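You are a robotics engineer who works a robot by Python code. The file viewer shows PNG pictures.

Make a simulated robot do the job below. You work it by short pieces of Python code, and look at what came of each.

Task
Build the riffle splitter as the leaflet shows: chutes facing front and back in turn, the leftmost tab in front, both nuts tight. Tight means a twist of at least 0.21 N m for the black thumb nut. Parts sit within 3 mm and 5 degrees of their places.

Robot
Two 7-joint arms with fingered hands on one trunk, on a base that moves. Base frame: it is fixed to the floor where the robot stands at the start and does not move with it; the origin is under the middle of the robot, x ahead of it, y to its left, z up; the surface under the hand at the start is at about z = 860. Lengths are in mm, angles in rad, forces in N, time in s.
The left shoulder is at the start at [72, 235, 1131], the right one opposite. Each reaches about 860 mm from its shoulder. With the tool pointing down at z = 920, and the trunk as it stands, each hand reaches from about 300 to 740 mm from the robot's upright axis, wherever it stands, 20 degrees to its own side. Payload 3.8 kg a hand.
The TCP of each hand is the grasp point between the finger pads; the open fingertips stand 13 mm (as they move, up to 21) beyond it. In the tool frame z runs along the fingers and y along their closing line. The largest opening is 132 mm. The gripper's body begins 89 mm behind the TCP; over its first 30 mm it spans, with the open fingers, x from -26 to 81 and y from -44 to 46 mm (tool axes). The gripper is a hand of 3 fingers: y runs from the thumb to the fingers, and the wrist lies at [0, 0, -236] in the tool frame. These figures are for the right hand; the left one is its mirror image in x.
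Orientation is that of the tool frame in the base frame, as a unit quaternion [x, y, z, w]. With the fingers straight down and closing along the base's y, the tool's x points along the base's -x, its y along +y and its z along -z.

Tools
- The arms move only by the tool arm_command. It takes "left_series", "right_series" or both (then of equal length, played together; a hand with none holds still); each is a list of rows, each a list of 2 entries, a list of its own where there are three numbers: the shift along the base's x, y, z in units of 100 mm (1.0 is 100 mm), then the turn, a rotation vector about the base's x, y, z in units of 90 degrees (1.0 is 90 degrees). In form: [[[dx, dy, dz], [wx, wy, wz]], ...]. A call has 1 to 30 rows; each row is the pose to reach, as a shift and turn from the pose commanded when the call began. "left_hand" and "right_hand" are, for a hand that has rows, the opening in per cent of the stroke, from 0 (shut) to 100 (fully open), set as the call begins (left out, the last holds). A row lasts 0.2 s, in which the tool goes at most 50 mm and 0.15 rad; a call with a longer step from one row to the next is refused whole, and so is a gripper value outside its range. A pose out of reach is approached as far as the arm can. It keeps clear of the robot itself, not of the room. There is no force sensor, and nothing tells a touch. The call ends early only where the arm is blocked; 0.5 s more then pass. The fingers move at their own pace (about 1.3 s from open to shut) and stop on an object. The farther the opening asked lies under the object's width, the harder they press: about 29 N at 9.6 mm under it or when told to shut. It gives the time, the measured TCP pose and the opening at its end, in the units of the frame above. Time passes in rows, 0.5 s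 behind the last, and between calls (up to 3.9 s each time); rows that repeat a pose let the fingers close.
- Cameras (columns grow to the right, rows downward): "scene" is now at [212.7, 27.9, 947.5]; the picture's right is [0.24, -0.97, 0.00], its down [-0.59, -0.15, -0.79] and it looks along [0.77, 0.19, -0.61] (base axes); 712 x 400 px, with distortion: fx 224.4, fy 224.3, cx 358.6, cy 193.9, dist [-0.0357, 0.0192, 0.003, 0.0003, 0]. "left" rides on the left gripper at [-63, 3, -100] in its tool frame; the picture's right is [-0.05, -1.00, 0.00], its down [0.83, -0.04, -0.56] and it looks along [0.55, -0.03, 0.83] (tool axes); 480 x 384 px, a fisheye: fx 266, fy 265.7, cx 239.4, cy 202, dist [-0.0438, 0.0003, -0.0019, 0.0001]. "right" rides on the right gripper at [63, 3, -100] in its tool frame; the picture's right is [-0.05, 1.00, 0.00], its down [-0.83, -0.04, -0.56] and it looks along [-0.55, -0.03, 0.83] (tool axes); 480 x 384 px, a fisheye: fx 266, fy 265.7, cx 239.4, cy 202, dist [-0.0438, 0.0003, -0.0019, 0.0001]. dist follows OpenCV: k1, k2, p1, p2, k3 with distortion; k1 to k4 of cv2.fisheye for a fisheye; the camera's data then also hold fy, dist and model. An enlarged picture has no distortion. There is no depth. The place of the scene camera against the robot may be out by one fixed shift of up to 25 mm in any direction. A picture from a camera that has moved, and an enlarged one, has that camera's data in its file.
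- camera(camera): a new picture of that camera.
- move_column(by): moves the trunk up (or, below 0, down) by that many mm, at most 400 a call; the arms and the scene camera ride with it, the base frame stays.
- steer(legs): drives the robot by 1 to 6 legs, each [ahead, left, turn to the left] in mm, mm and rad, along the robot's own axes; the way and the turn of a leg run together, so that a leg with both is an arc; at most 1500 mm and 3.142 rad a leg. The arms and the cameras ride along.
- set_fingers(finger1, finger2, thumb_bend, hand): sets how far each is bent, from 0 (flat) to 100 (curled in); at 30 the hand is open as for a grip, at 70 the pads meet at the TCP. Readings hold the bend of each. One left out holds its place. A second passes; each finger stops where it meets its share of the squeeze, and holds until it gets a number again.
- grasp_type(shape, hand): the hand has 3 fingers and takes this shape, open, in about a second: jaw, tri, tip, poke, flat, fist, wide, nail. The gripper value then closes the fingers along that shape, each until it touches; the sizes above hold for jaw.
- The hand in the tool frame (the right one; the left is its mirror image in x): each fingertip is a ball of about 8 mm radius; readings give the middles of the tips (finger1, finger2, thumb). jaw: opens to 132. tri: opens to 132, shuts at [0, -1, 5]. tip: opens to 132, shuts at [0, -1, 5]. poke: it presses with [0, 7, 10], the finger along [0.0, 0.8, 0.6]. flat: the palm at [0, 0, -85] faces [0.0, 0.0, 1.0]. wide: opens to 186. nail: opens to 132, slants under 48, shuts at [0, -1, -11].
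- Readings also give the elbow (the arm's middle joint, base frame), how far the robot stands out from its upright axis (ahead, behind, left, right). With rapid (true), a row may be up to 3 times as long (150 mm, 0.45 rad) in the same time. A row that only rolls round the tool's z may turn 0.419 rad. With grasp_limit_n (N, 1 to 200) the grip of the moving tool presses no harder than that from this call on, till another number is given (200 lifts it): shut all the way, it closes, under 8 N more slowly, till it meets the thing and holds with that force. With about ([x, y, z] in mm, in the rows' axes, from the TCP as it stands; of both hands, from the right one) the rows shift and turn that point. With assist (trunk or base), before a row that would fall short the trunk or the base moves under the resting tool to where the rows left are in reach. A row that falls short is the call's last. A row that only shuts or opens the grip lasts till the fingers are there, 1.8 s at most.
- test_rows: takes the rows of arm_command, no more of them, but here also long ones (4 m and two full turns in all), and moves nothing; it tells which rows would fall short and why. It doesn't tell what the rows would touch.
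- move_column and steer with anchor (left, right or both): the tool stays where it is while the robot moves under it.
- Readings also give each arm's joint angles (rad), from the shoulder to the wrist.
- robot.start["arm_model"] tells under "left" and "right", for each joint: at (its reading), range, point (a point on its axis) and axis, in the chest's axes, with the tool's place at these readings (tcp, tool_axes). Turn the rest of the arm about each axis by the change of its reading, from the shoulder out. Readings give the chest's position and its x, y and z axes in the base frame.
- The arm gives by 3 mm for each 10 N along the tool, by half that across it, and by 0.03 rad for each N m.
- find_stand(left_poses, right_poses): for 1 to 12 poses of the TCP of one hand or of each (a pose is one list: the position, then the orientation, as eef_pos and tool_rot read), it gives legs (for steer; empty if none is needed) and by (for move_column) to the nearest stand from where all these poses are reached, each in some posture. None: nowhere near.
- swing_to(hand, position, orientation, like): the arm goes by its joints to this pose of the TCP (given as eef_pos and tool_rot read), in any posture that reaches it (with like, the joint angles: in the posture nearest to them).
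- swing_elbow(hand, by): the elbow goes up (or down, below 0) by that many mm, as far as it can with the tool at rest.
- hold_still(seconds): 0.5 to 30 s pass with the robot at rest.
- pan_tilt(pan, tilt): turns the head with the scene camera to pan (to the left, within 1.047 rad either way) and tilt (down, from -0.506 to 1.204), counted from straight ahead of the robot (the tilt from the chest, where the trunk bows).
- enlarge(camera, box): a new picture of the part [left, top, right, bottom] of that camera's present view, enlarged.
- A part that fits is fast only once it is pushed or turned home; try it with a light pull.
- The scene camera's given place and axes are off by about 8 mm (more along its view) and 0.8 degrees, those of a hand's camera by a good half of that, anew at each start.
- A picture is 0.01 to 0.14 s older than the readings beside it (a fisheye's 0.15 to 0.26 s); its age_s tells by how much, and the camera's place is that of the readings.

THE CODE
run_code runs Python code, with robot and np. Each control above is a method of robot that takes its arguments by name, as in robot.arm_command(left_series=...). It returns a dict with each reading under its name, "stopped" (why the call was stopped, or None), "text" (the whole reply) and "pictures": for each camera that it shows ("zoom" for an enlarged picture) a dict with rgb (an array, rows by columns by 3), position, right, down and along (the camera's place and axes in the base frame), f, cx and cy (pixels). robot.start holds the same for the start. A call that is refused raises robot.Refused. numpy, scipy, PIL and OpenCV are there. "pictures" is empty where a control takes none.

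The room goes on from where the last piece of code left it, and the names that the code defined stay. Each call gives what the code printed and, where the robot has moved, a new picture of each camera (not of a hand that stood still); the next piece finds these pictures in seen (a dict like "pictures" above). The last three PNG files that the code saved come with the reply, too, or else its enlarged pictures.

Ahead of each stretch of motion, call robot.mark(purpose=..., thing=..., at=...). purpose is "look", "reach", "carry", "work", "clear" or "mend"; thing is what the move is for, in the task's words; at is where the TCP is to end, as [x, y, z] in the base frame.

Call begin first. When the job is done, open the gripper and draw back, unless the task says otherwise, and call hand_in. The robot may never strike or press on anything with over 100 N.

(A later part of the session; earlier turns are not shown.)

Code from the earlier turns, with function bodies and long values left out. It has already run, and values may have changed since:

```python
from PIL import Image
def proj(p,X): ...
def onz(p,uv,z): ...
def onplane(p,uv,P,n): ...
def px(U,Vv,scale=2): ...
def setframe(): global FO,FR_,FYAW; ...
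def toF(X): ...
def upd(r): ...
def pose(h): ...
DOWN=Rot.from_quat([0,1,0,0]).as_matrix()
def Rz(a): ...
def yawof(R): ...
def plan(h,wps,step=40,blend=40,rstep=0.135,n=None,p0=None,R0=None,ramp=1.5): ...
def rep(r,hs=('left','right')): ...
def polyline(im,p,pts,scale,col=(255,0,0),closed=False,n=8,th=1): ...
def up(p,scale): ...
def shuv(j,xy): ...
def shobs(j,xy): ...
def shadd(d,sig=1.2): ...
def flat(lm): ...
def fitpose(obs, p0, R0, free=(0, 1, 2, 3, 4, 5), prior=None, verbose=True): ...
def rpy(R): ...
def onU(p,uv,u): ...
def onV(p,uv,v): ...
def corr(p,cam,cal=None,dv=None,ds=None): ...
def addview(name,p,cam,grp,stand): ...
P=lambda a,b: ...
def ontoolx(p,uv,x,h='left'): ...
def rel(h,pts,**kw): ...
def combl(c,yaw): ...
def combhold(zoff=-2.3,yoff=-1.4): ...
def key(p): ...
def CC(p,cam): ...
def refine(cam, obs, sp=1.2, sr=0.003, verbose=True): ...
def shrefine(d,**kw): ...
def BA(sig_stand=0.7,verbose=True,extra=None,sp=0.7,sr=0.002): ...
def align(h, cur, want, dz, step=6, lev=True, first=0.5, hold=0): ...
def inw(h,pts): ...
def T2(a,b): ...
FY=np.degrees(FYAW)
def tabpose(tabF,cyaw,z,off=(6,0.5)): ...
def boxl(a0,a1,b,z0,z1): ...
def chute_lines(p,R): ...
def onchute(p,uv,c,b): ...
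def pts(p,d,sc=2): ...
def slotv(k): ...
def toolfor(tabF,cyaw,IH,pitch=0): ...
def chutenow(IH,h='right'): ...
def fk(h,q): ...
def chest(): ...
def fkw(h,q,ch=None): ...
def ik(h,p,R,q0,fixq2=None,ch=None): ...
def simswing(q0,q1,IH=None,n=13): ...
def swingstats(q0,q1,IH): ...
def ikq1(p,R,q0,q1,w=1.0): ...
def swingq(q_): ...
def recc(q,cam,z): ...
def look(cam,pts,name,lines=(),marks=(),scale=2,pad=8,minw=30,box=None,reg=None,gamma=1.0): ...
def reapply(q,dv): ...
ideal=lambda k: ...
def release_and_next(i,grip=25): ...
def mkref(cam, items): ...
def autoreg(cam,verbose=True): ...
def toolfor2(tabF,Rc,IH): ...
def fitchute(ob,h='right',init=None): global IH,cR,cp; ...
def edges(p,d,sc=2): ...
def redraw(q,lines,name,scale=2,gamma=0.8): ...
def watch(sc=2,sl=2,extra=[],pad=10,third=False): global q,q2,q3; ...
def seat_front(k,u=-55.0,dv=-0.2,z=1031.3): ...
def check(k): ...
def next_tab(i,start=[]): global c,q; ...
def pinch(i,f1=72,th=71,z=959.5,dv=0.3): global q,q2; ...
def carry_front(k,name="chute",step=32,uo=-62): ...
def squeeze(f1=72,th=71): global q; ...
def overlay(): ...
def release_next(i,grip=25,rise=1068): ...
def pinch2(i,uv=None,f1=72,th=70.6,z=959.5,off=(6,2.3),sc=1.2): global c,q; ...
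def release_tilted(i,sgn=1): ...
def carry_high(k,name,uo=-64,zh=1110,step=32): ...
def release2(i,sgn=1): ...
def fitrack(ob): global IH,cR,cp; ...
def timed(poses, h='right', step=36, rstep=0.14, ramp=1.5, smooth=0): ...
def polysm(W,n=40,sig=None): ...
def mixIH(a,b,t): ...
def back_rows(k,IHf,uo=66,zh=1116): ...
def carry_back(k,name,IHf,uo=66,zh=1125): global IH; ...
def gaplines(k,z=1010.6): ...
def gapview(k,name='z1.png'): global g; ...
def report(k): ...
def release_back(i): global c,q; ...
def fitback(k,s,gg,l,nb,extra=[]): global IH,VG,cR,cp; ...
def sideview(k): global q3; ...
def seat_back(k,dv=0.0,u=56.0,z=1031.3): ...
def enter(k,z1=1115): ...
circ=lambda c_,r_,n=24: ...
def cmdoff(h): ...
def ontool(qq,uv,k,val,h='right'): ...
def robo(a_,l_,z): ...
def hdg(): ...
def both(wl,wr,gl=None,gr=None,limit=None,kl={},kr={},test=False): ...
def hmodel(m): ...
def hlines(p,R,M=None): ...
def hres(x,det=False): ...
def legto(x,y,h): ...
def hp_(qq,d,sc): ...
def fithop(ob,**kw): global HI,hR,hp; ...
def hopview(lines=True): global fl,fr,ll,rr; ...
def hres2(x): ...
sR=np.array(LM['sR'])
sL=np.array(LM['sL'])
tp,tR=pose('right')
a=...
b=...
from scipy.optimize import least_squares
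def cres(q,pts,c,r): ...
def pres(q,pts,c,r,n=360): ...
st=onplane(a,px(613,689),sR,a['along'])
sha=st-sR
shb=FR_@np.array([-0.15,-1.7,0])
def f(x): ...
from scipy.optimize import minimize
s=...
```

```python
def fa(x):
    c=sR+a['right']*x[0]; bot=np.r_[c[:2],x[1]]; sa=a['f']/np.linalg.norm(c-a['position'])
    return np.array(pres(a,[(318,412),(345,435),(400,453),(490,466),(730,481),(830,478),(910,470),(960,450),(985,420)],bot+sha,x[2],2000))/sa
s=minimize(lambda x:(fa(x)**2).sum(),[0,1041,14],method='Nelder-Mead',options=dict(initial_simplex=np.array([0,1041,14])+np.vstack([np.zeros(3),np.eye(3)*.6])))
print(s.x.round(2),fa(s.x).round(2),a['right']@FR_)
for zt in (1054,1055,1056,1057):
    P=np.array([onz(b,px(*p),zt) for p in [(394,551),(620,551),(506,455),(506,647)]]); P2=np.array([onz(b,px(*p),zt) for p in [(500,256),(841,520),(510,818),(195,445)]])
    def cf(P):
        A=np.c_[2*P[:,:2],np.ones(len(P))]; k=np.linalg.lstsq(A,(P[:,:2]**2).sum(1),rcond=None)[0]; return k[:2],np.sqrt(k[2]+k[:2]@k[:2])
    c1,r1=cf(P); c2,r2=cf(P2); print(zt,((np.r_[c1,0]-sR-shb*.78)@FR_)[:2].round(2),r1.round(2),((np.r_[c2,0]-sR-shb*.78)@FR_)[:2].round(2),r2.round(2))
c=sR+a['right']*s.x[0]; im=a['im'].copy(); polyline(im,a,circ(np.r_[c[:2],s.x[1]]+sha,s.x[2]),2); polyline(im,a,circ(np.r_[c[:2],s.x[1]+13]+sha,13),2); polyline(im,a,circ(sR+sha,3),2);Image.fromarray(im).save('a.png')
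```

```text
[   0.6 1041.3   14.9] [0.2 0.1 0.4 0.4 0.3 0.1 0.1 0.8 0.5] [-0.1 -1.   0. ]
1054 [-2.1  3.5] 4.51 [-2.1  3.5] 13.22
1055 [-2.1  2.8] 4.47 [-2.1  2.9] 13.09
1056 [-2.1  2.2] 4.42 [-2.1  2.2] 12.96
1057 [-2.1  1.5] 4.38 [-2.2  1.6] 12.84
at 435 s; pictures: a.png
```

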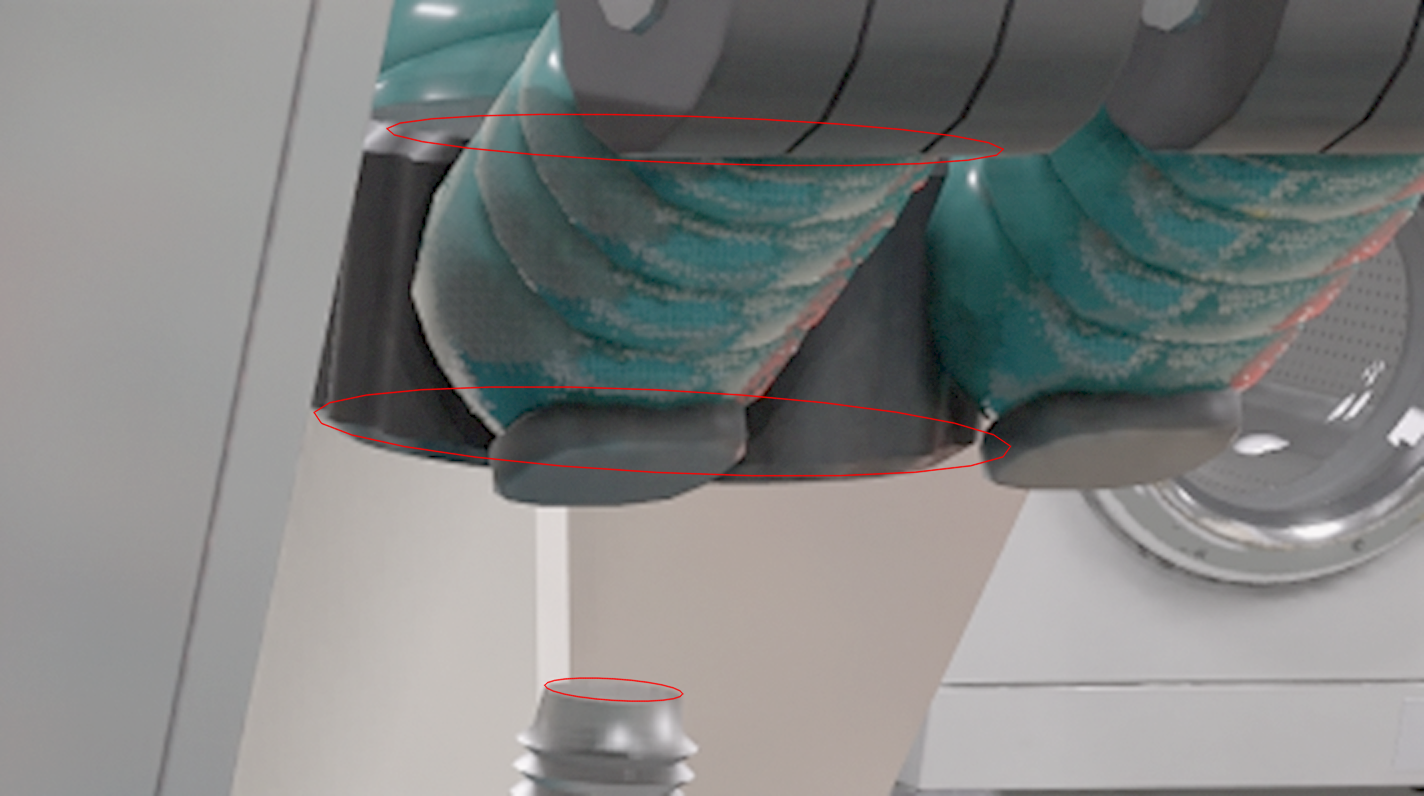

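```python
pl,Rl=pose('left'); RL=Rz(FY+90)@DOWN if abs(FY)>1 else Rz(np.degrees(FY)+90)@DOWN
print(FY,yawof(RL),cmdoff('left'))
wl=[(pl+[0,0,25],None),(pl+[-40,-25,120],Rz(165)@DOWN),(sL+[-5,110,65],Rz(95)@DOWN),(sL+[0,0,45],RL),(sL+[0,0,22],RL)]
L=plan('left',wl,step=42,blend=35); print(len(L)); print(robot.test_rows(left_series=L)['text'][:600])
print(np.array([r_[0] for r_ in L])*100+pl)
```

```text
-5.282602519232863 84.71739748076713 [-0.8 -1.2 -1.5]
17
every row is in reach
left fingertips at the last pose, as now bent (base frame): [[311.0, 341.0, 1045.0], [309.0, 317.0, 1045.0], [345.0, 326.0, 1046.0]]
[[ 423.8  717.7  883.8]
 [ 417.6  713.9  912.3]
 [ 402.3  704.3  950. ]
 [ 386.7  690.7  986.3]
 [ 376.9  663.9 1005.3]
 [ 370.2  635.9 1016.4]
 [ 363.4  607.9 1027.5]
 [ 356.7  579.9 1038.6]
 [ 350.   551.9 1049.7]
 [ 343.2  523.9 1060.7]
 [ 336.5  495.9 1071.8]
 [ 329.8  467.9 1082.9]
 [ 324.4  433.6 1090.6]
 [ 325.   392.  1085.7]
 [ 326.9  350.9 1077.7]
 [ 327.9  329.2 1061.1]
 [ 327.9  329.2 1051.3]]
at 435 s; pictures: scene
```

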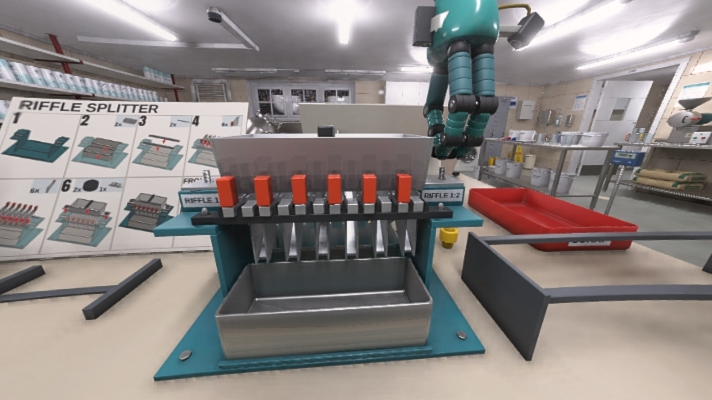

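```python
robot.mark(purpose='carry',thing='black thumb nuts',at=(sL+[0,0,22]).round(1).tolist())
wl=[(pl+[0,0,25],None),(pl+[-40,-25,120],Rz(165)@DOWN),(sL+[-3,100,50],Rz(92)@DOWN),(sL+[0,10,30],RL),(sL+[0,0,22],RL)]
L=plan('left',wl,step=42,blend=35,ramp=3); n=len(L)
d=FR_@np.array([2.1,-0.9,0]); Rr=[]
for i in range(n):
    s=(i+1)/n; Rr.append([((d*min(1,2*s)+np.array([0,0,-7.5])*s)/100).round(5).tolist(),[0,0,0]])
r=upd(robot.arm_command(left_series=L,right_series=Rr)); rep(r)
autoreg('scene')
tp,tR=pose('right'); tl,tRl=pose('left')
a=look('scene',[sR+np.array([0,0,-5]),tp+np.array([0,0,0]),tp+np.array([0,22,0]),tp-np.array([0,22,0])],'a.png',pad=3,gamma=0.5)
a2=look('scene',[sL+np.array([0,0,-15]),tl+np.array([0,0,0]),tl+np.array([0,22,0]),tl-np.array([0,22,0])],'a2.png',pad=3,gamma=0.5)
b2=look('left',[sL+np.array([0,20,-14]),tl+np.array([0,-16,0]),tl+np.array([24,0,0]),tl-np.array([24,0,0])],'b2.png',pad=3,gamma=0.6)
```

```text
t=439.0 left: [ 326.5  329.4 1050.1] yaw 84.89 tilt [0.42, 0.39] open 20.7 | right: [ 304.3   56.3 1049.6] yaw 84.57 tilt [-0.17, -0.15] open 20.6 | base [-168.5, 228.5, -0.099] chest [-187.1, 235.8, 1183.9] stopped None  
[0.98, 0.97, 0.98, 0.94] refine scene [-0.2  0.1  0.1] [-0.5  0.2 -0.1] res [0.02, 0.06, 0.04, 0.05]
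at 439 s; pictures: scene, right, left, a.png, a2.png, b2.png
```

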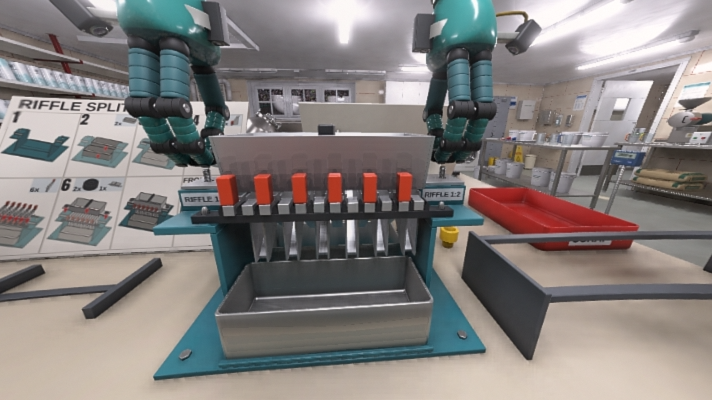

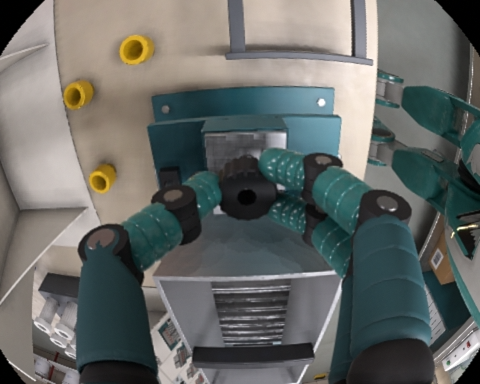

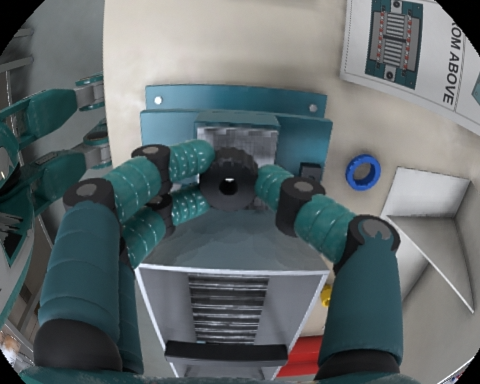

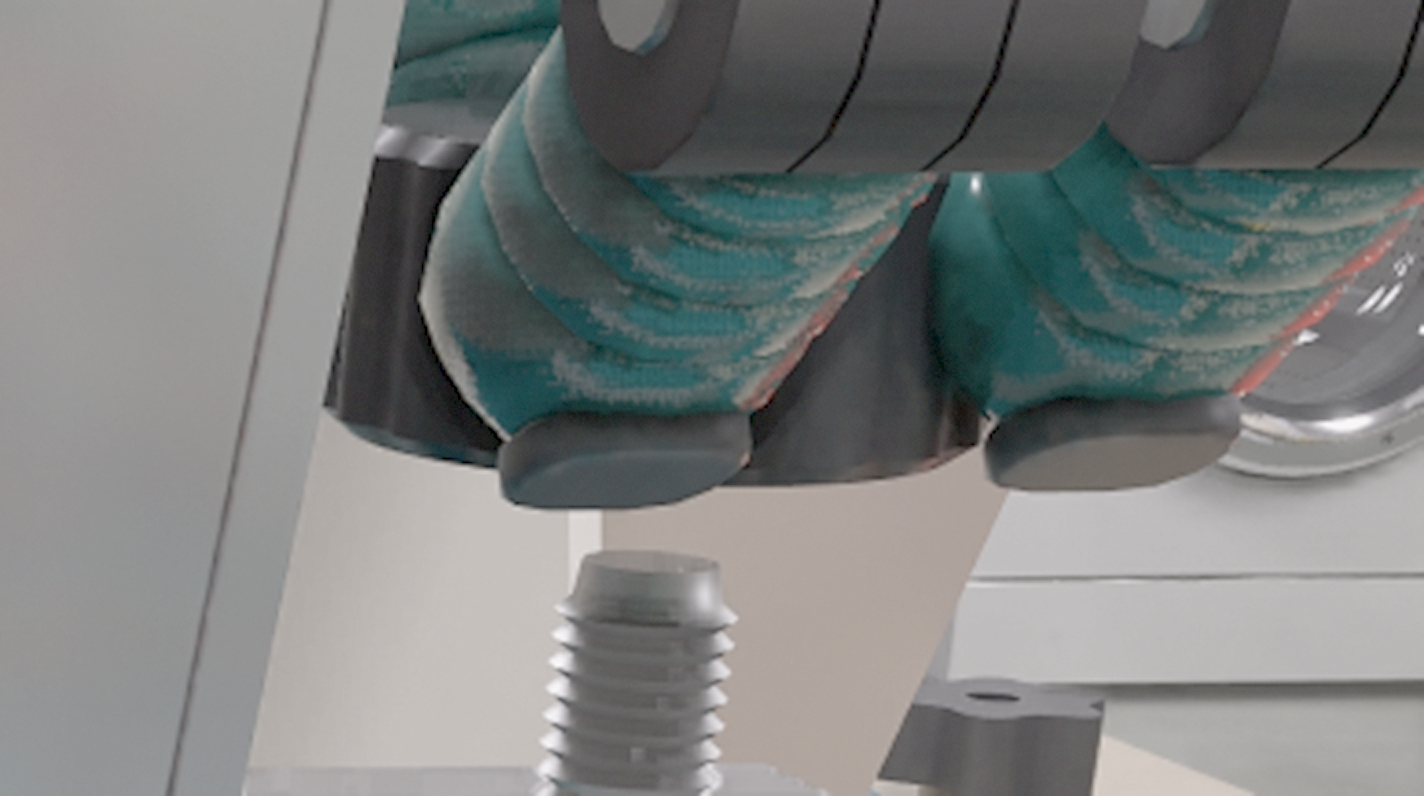

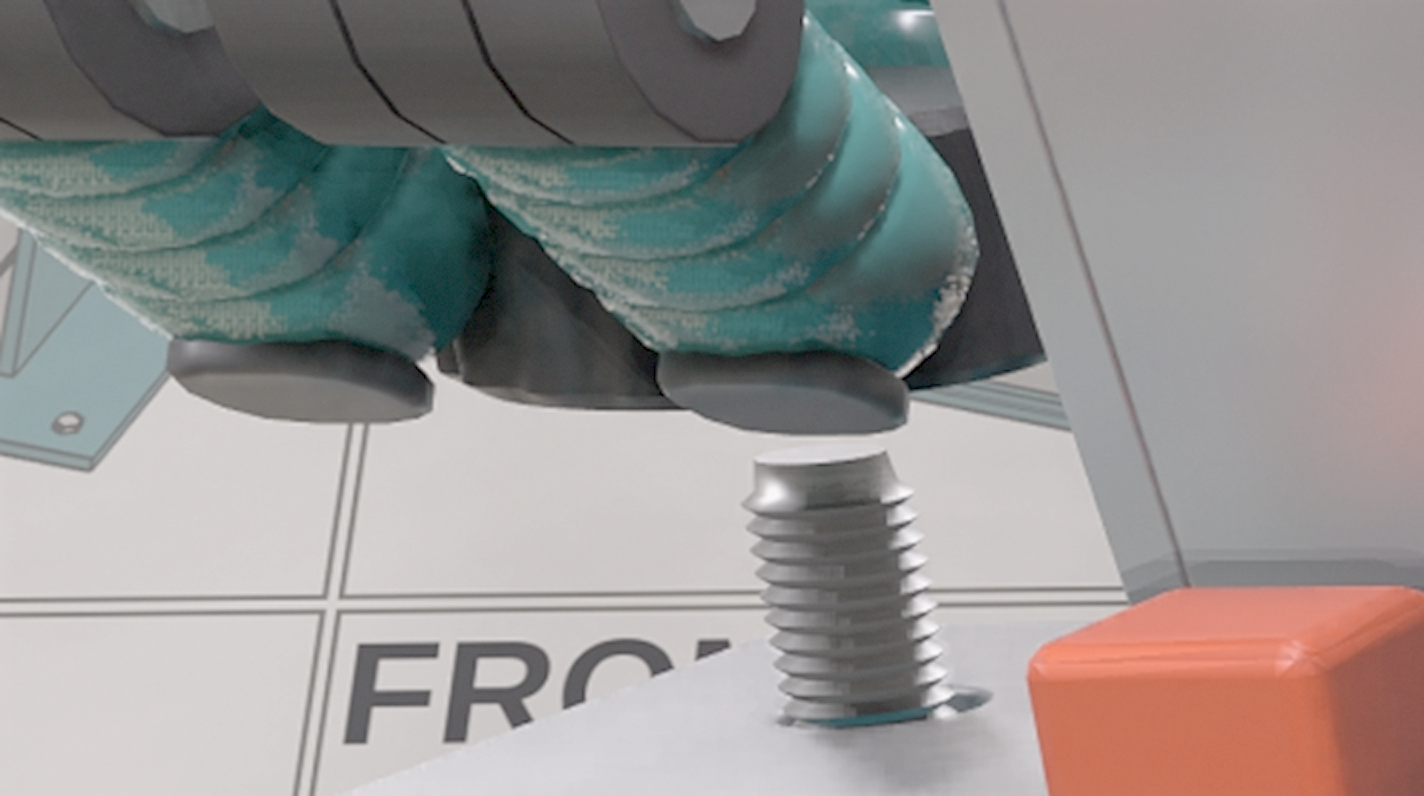

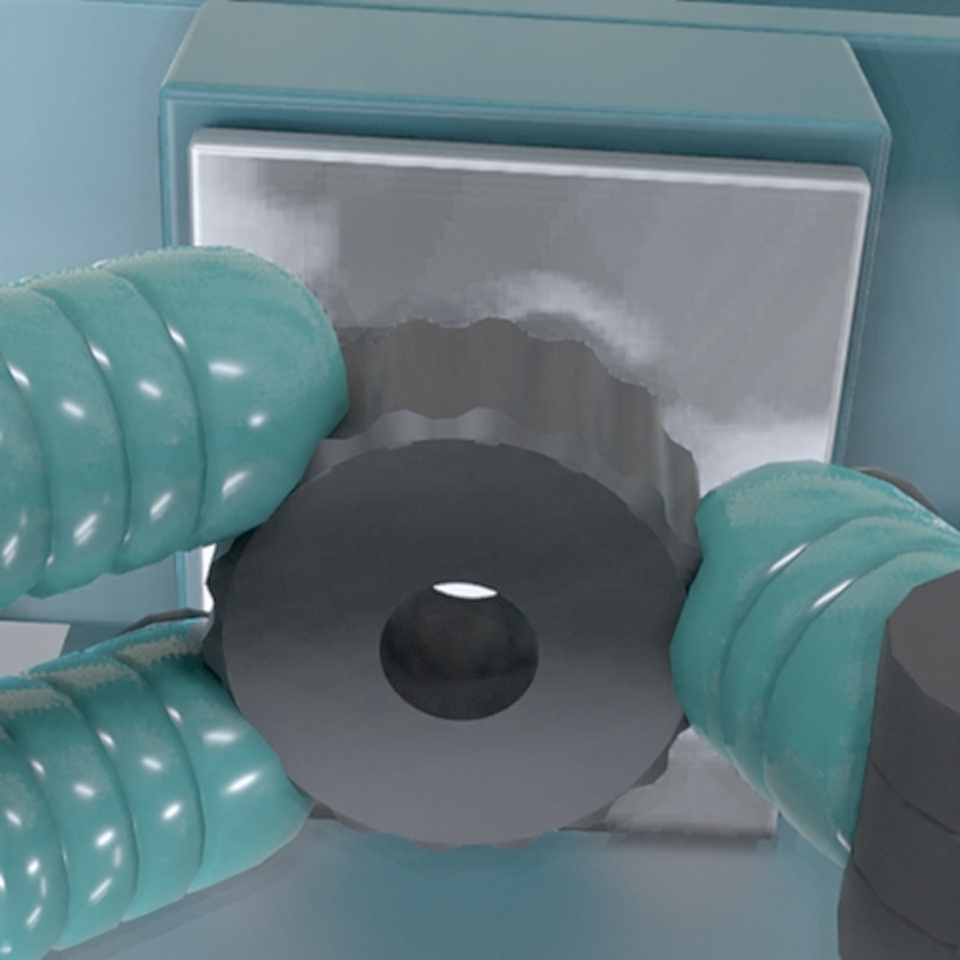

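```python
def cf(P):
    A=np.c_[2*P[:,:2],np.ones(len(P))]; k=np.linalg.lstsq(A,(P[:,:2]**2).sum(1),rcond=None)[0]; return k[:2],np.sqrt(k[2]+k[:2]@k[:2])
print('left flange',toF(onz(b2,px(192,146),1015.2)).round(1),toF(onz(b2,px(868,183),1015.2)).round(1),toF(sL).round(1))
for zt in (1046,1047,1048,1049):
    P=np.array([onz(b2,px(*p),zt) for p in [(380,648),(539,654),(462,582),(457,720)]]); c1,r1=cf(P); print(zt,toF(np.r_[c1,zt]).round(2),r1.round(2))
    Pb=onz(b2,px(463,599),zt-13.2); print('   bottom inner edge',toF(Pb).round(2))
def scenefit(q,S,stuv,pts,du):
    sh=onplane(q,px(*stuv),S,q['along'])-S; sa=q['f']/np.linalg.norm(S-q['position'])
    def g(x): 
        c=S+FR_@np.array([du,x[0],0]); return np.array(pres(q,pts,np.r_[c[:2],x[1]]+sh,14.3,2000))/sa
    x0=np.array([0,S[2]+5]); s=minimize(lambda x:(g(x)**2).sum(),x0,method='Nelder-Mead',options=dict(initial_simplex=x0+np.vstack([np.zeros(2),np.eye(2)*.6])))
    print('du',du,'dv,zb',s.x.round(2),g(s.x).round(2),sh.round(2))
for du in (0,-1.5): scenefit(a2,sL,(821,456),[(440,367),(465,385),(510,402),(570,408),(680,408),(920,389),(1000,375),(1043,362)],du)
scenefit(a,sR,(650,560),[(325,410),(355,436),(410,455),(495,468),(740,485),(830,483),(910,474),(960,455),(988,425)],0)
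b=look('right',[sR+np.array([0,-20,-14]),tp+np.array([0,16,0]),tp+np.array([24,0,0]),tp-np.array([24,0,0])],'b.png',pad=3,gamma=0.6)
print(cmdoff('left'),cmdoff('right'),toF(tl),toF(tp))
```

```text
left flange [ -21.   151.9 1015.2] [  22.7  152.  1015.2] [   0.1  136.3 1029.3]
1046 [  -2.4  133.2 1046. ] 4.56
   bottom inner edge [  -2.3  129.4 1032.8]
1047 [  -2.4  133.8 1047. ] 4.52
   bottom inner edge [  -2.3  130.  1033.8]
1048 [  -2.4  134.3 1048. ] 4.48
   bottom inner edge [  -2.3  130.5 1034.8]
1049 [  -2.4  134.9 1049. ] 4.43
   bottom inner edge [  -2.3  131.1 1035.8]
du 0 dv,zb [   1.6 1034.5] [0.7 0.8 0.1 0.2 0.3 0.4 0.4 0.2] [-0.  -0.1  0.1]
du -1.5 dv,zb [   0.6 1034.8] [0.7 0.8 0.1 0.2 0.3 0.4 0.4 0.2] [-0.  -0.1  0.1]
du 0 dv,zb [   0.6 1035.3] [0.  0.1 0.3 0.3 0.3 0.2 0.  0.6 0.7] [0.  0.2 0. ]
[ 0.7 -1.7 -0.5] [ 0.9  0.2 -0.7] [  -1.3  136.3 1050.1] [   1.7 -137.6 1049.6]
at 439 s; pictures: scene, b.png
```

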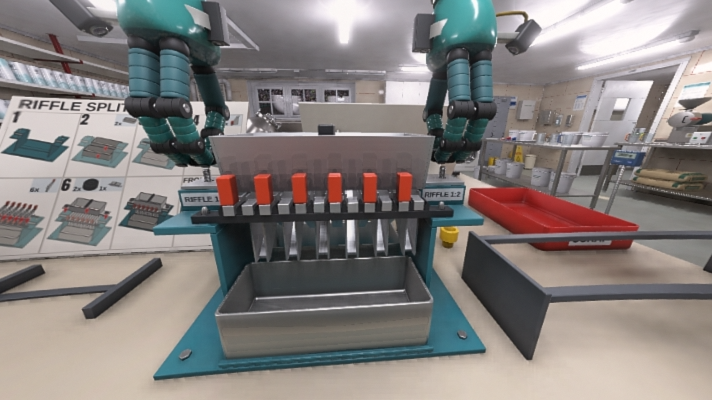

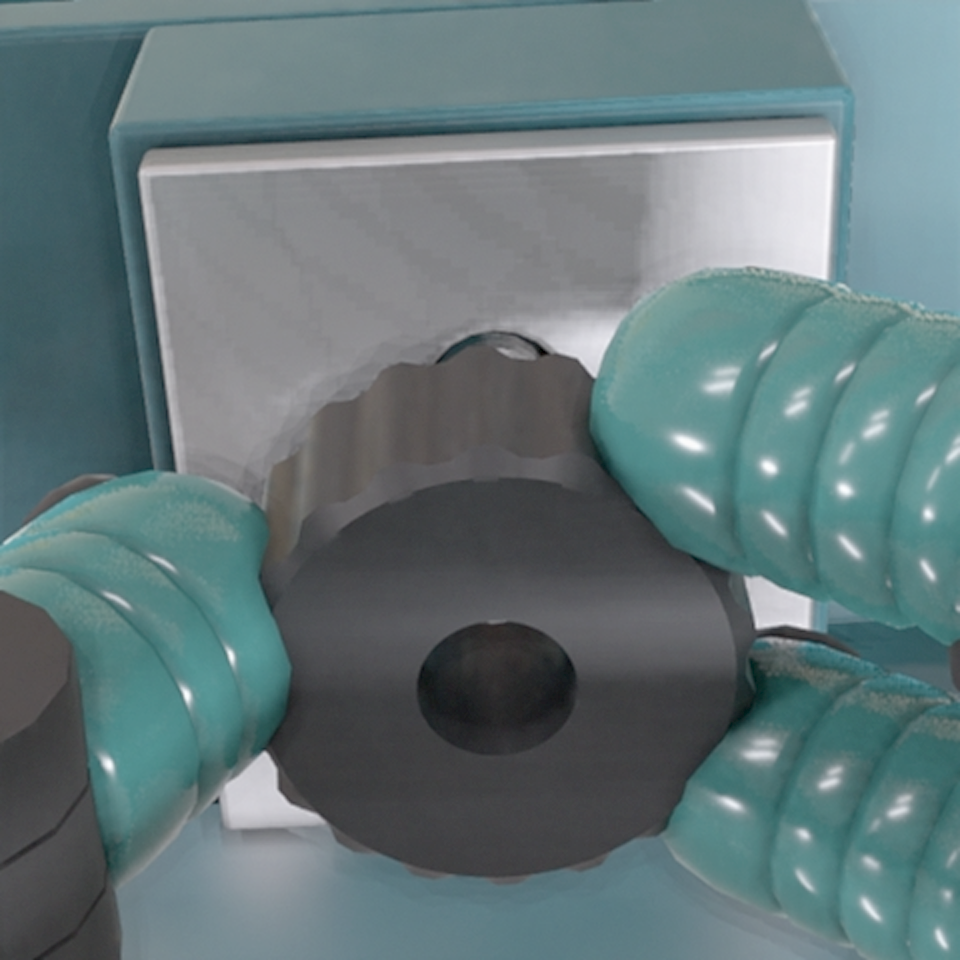

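```python
print('left block',toF(onz(b2,px(163,91),1011.2)).round(1),toF(onz(b2,px(889,129),1011.2)).round(1))
print('right block',toF(onz(b,px(111,130),1011.2)).round(1),toF(onz(b,px(853,92),1011.2)).round(1))
print('right flange',toF(onz(b,px(141,172),1015.2)).round(1),toF(onz(b,px(836,138),1015.2)).round(1))
P=np.array([onz(b,px(*p),1048.4) for p in [(417,688),(577,686),(497,621),(497,754)]]); c1,r1=cf(P); print(toF(np.r_[c1,0]).round(2),r1, toF(onz(b,px(497,625),1048.4-13.2)).round(2))
```

```text
left block [ -23.3  154.1 1011.2] [  24.3  154.4 1011.2]
right block [  24.  -154.4 1011.2] [ -24.1 -154.4 1011.2]
right flange [  21.7 -152.9 1015.2] [ -22.5 -152.9 1015.2]
[   0.3 -133.9    0. ] 4.435074409531787 [   0.2 -130.1 1035.2]
at 439 s; pictures: none, as the robot has not moved
```

```python
def rel2(pl_,pr_,**kw):
    f=lambda pts:[[(FR_@np.array(p[:3],float)/100).tolist(),[0,0,(p[3]/90 if len(p)>3 else 0)]] for p in pts]
    a_=dict(kw)
    if pl_: a_['left_series']=f(pl_)
    if pr_: a_['right_series']=f(pr_)
    r=upd(robot.arm_command(**a_)); rep(r); print('F',toF(pose('left')[0]).round(1),toF(pose('right')[0]).round(1)); return r
robot.mark(purpose='carry',thing='black thumb nuts',at=(sR+[0,0,11]).round(1).tolist())
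rel2([(2.0,0.5,-1.5),(2.9,0.7,-3.5),(2.9,0.7,-5.5),(2.9,0.7,-7.5),(2.9,0.7,-9)],[(-.2,-.7,-1.5),(-.3,-1,-3.8),(-.3,-1,-6),(-.3,-1,-8),(-.3,-1,-9.5)])
def nutviews(gam=0.5):
    global a,a2,tp,tl,tR,tRl
    tp,tR=pose('right'); tl,tRl=pose('left')
    a=look('scene',[sR+np.array([0,0,-16]),sR+np.array([0,0,14]),sR+np.array([0,22,0]),sR-np.array([0,22,0])],'a.png',pad=3,gamma=gam)
    a2=look('scene',[sL+np.array([0,0,-16]),sL+np.array([0,0,14]),sL+np.array([0,22,0]),sL-np.array([0,22,0])],'a2.png',pad=3,gamma=gam)
autoreg('scene'); nutviews()
```

```text
t=440.4 left: [ 329.5  329.4 1041.5] yaw 84.89 tilt [0.42, 0.39] open 20.7 | right: [ 303.9   55.8 1038.9] yaw 84.57 tilt [-0.17, -0.15] open 20.6 | base [-168.5, 228.5, -0.099] chest [-187.1, 235.6, 1183.9] stopped None  
F [   1.7  136.6 1041.5] [   1.4 -138.2 1038.9]
[0.98, 0.96, 0.98, 0.94] refine scene [-0.3  0.1  0.2] [-0.6  0.3 -0.2] res [0.03, 0.04, 0.04, 0.05]
at 440 s; pictures: scene, right, left, a.png, a2.png
```

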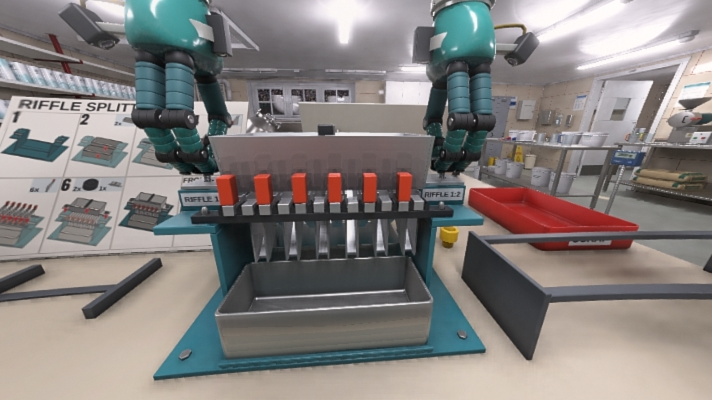

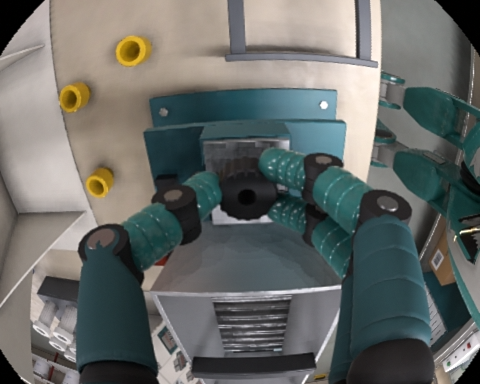

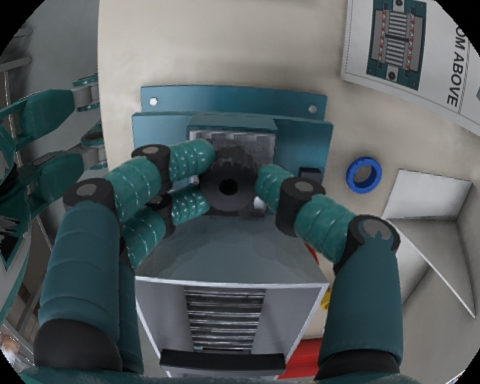

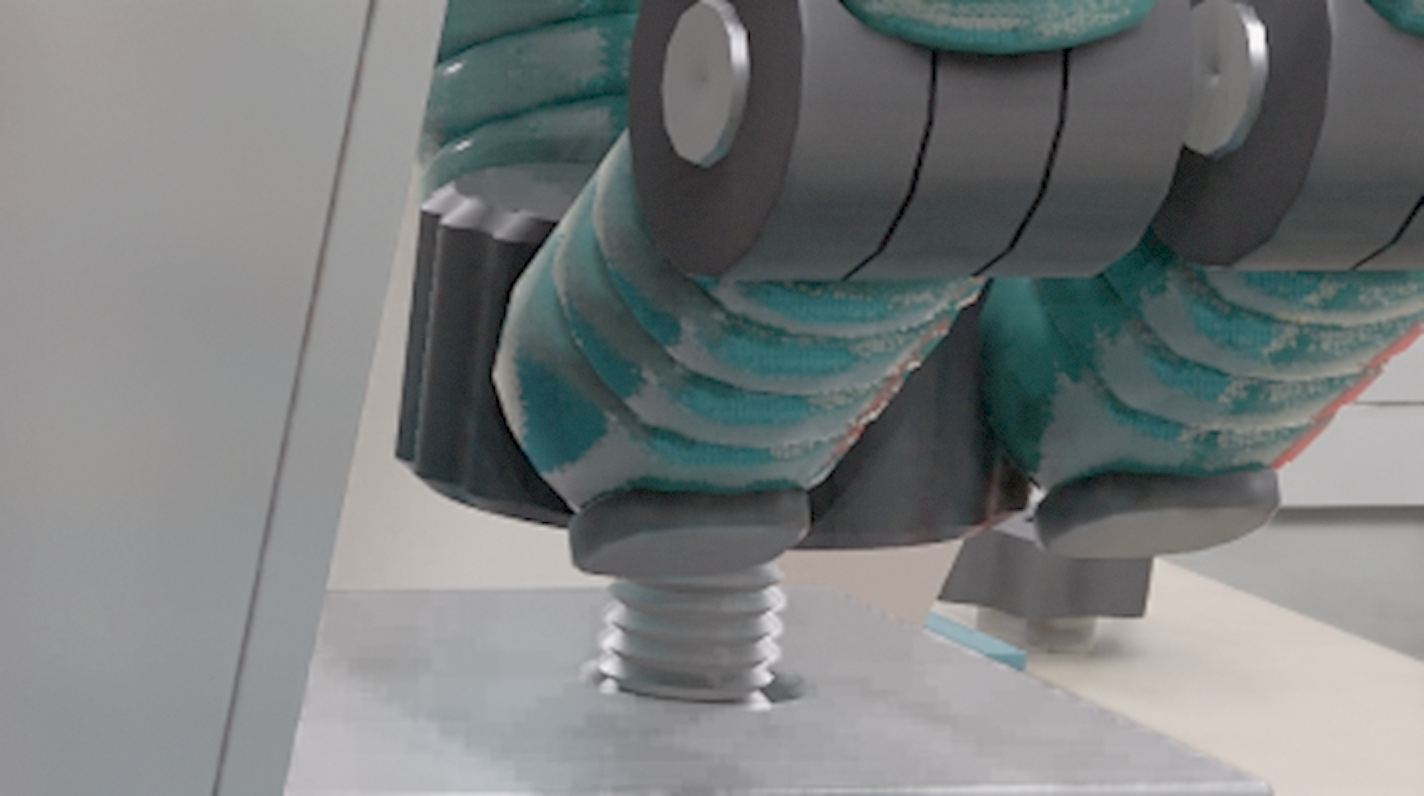

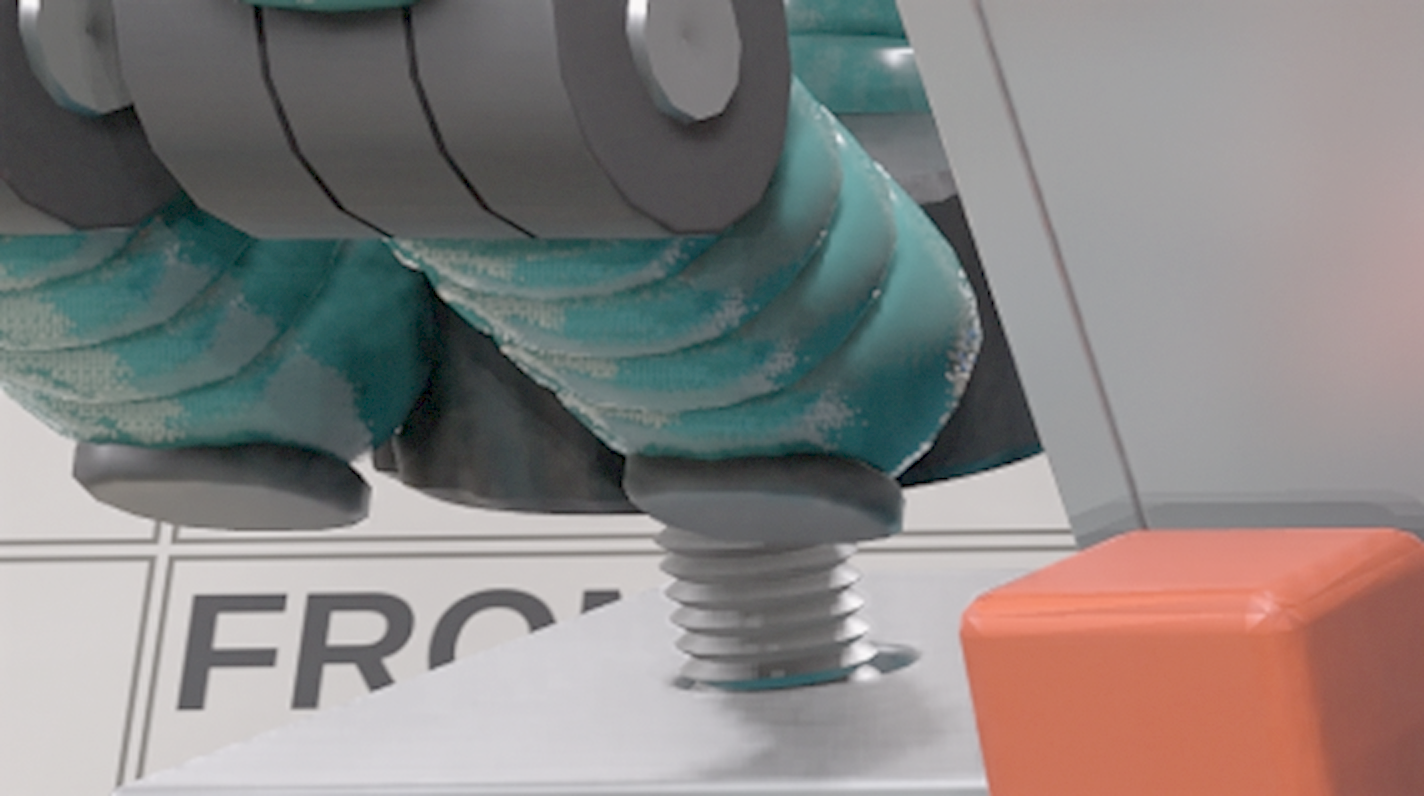

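```python
def nutfit(q,S,pts,r=14.5):
    sa=q['f']/np.linalg.norm(S-q['position'])
    def g(x): 
        c=S+FR_@np.array([0,x[0],0]); return np.array(pres(q,pts,np.r_[c[:2],x[1]],r,2000))/sa
    best=None
    for z0 in (-12,-8,-4):
        x0=np.array([0,S[2]+z0]); s=minimize(lambda x:(g(x)**2).sum(),x0,method='Nelder-Mead',options=dict(initial_simplex=x0+np.vstack([np.zeros(2),np.eye(2)*.6])))
        if best is None or s.fun<best.fun: best=s
    print('dv,zb',best.x.round(2),g(best.x).round(2)); return best.x
nutfit(a,sR,[(397,457),(420,478),(470,507),(565,527),(810,548),(900,546),(960,538),(1025,508)])
nutfit(a2,sL,[(374,466),(400,487),(450,506),(530,513),(630,512),(910,485),(980,472),(1040,455)])
print(cmdoff('left'),cmdoff('right'))
```

```text
dv,zb [   0.3 1024.8] [0.2 0.7 0.  0.1 0.2 0.1 0.  0.4]
dv,zb [  -0.8 1026.1] [0.4 0.6 0.  0.2 0.2 0.2 0.2 0.1]
[ 0.7 -0.7 -0.9] [ 0.1 -0.4  0.3]
at 440 s; pictures: scene
```

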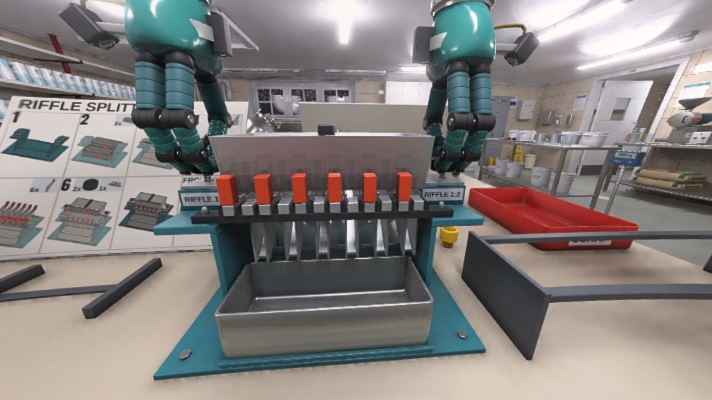

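```python
NC={'right':np.array([-1.7,1.0,0]),'left':np.array([1.8,1.1,0])}
def turnrows(h,seq):
    # seq: list of (yaw deg, dz): turn about the nut's axis
    p,R=pose(h); c=R@NC[h]; c[2]=0
    return [[((c-Rz(y)@c+np.array([0,0,dz]))/100).round(5).tolist(),[0,0,y/90]] for y,dz in seq]
def turn2(sl,sr,**kw):
    a_=dict(kw)
    if sl: a_['left_series']=turnrows('left',sl)
    if sr: a_['right_series']=turnrows('right',sr)
    r=upd(robot.arm_command(**a_)); rep(r); print('F',toF(pose('left')[0]).round(1),toF(pose('right')[0]).round(1)); return r
robot.mark(purpose='carry',thing='black thumb nuts',at=(sR+[0,0,6]).round(1).tolist())
ss=[.2,.5,.8,1]
turn2([(10*s,-5*s) for s in ss],[(20*s,-4*s) for s in ss])
autoreg('scene'); nutviews()
```

```text
t=442.1 left: [ 330.   328.2 1035.9] yaw 94.78 tilt [0.06, 0.41] open 20.7 | right: [ 305.    56.2 1035.5] yaw 104.70 tilt [-0.39, -0.13] open 20.6 | base [-168.5, 228.5, -0.099] chest [-188.7, 235.4, 1185.5] stopped None  
F [   2.3  135.5 1035.9] [   2.4 -137.7 1035.5]
[0.97, 0.97, 0.98, 0.94] refine scene [-0.3  0.   0.1] [-0.5  0.  -0.1] res [0.03, 0.01, 0.02, 0.01]
at 442 s; pictures: scene, right, left, a.png, a2.png
```

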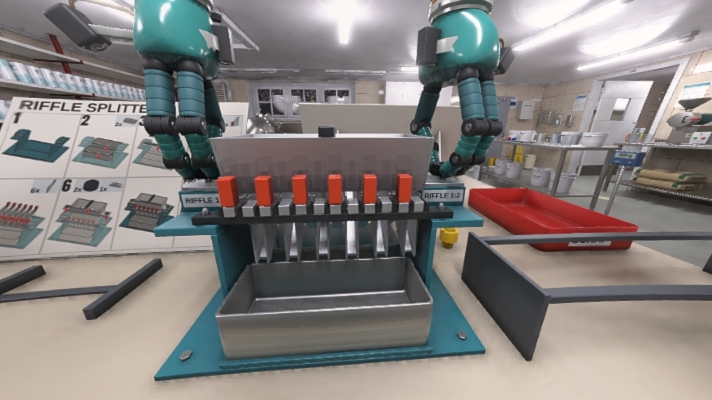

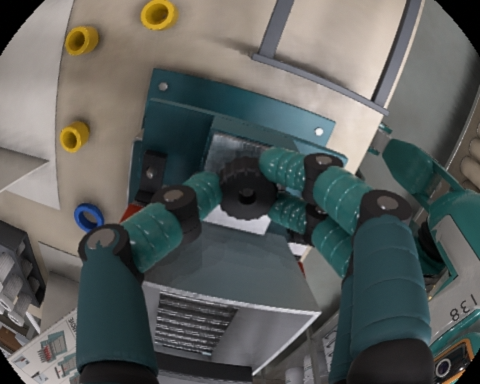

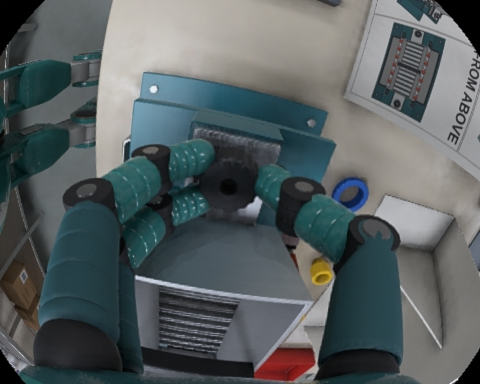

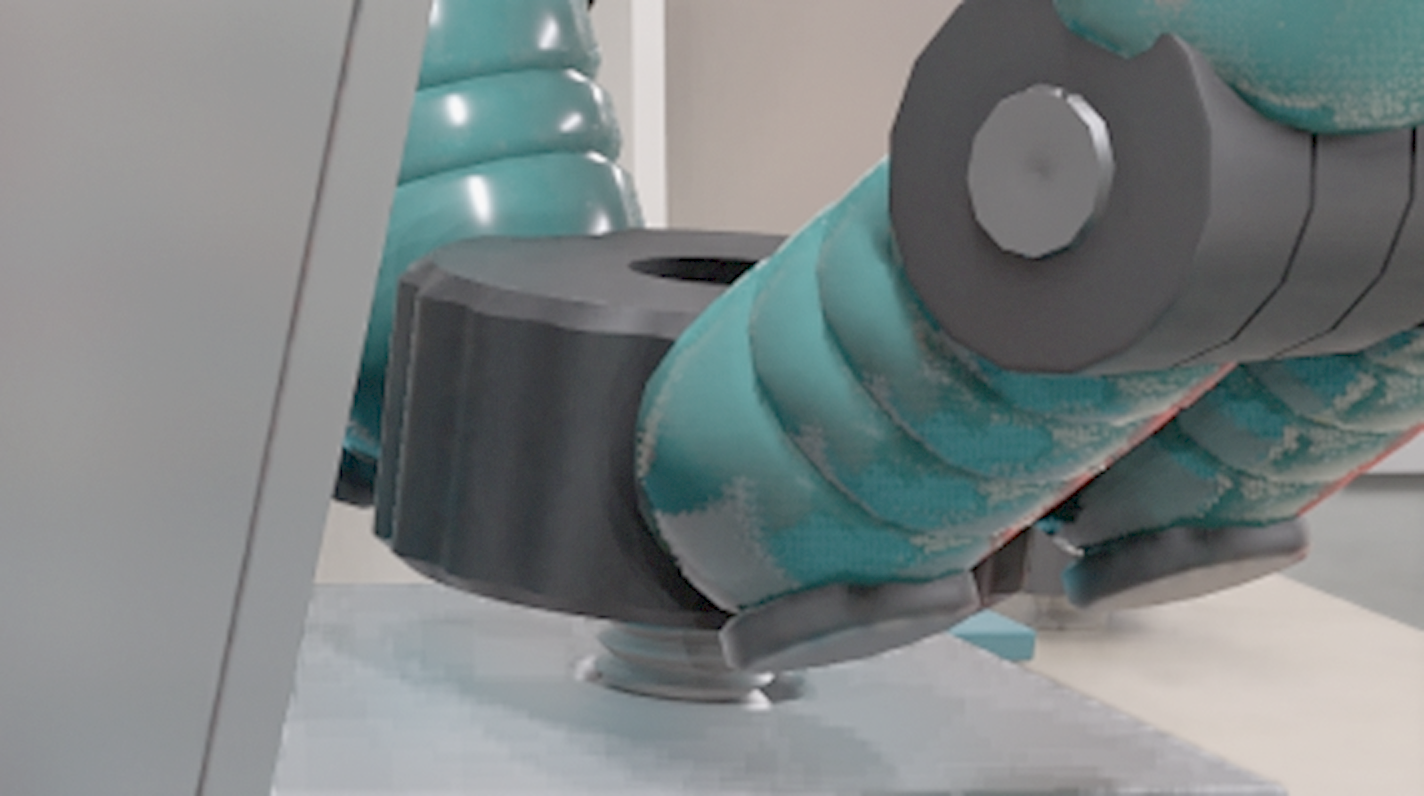

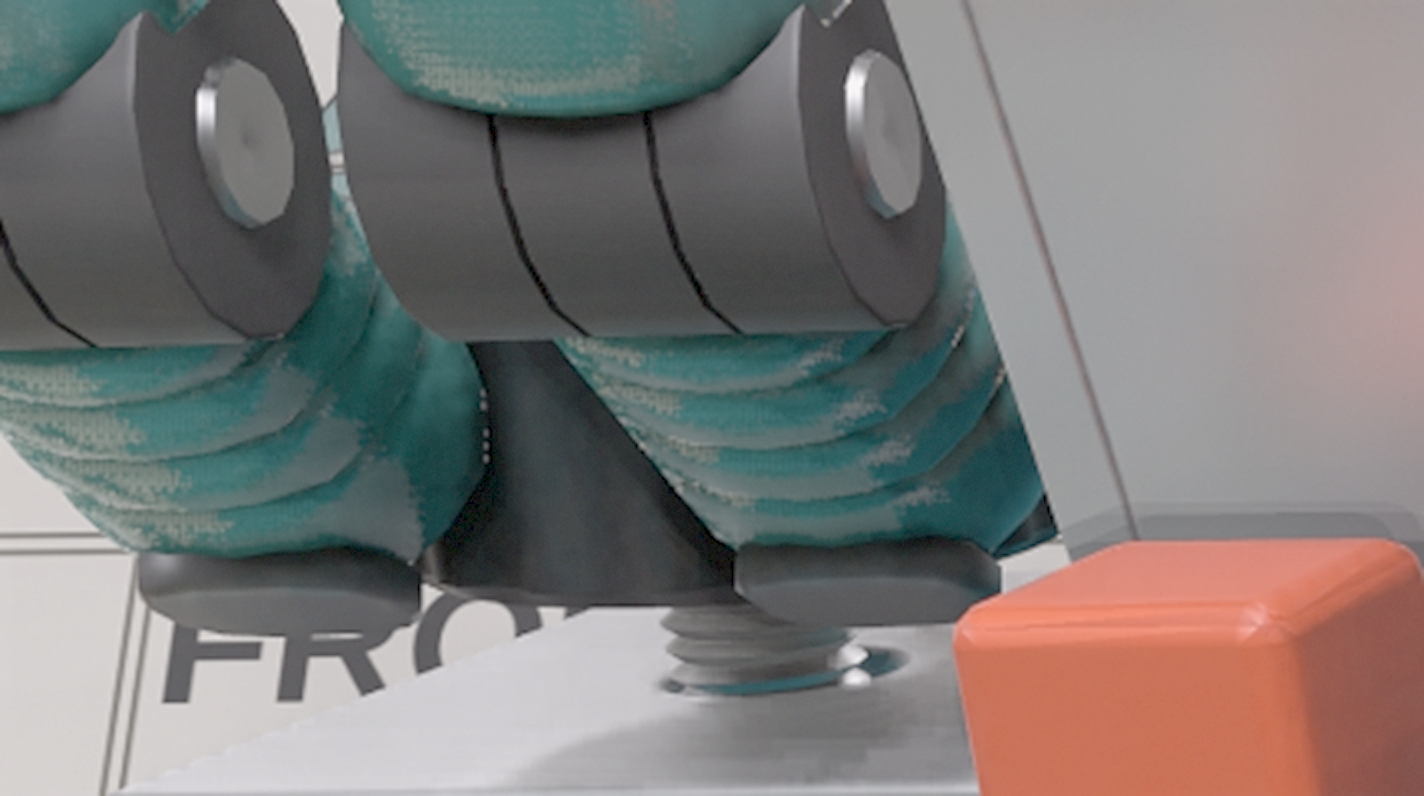

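```python
nutfit(a,sR,[(376,535),(395,556),(440,584),(520,605),(600,618),(700,628),(1020,592)])
nutfit(a2,sL,[(425,582),(480,598),(560,604),(650,605),(730,602),(1005,556),(1055,538)])
print(cmdoff('left'),cmdoff('right'))
```

```text
dv,zb [   0.1 1020.8] [0.2 0.4 0.1 0.1 0.2 0.2 0.5]
dv,zb [  -1.7 1022.1] [0.2 0.  0.1 0.2 0.3 0.1 0.4]
[ 0.2  0.4 -0.3] [-0.4 -0.6 -0.3]
at 442 s; pictures: scene
```

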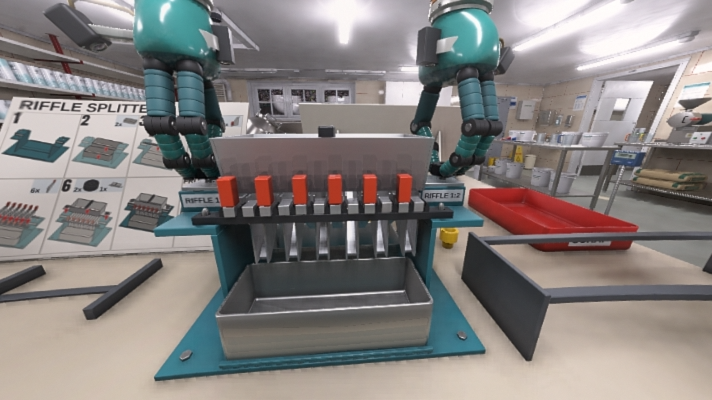

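```python
robot.mark(purpose='carry',thing='black thumb nuts',at=(sR+[0,0,2]).round(1).tolist())
rel2([(-.3,.5,-2),(-.3,.5,-4),(-.3,.5,-5.2)],[(0,0,-1.5),(0,0,-3),(0,0,-4)])
autoreg('scene'); nutviews()
```

```text
t=443.0 left: [ 329.4  329.8 1034.9] yaw 94.78 tilt [0.16, 0.17] open 20.8 | right: [ 304.8   55.3 1034.3] yaw 104.54 tilt [-0.16, -0.02] open 20.4 | base [-168.5, 228.5, -0.099] chest [-190.0, 235.2, 1184.6] stopped None  
F [   1.5  137.  1034.9] [   2.3 -138.6 1034.3]
[0.96, 0.97, 0.97, 0.94] refine scene [-0.2  0.   0.1] [-0.5  0.1 -0.2] res [0.03, 0.01, 0.02, 0.03]
at 443 s; pictures: scene, a.png, a2.png
```

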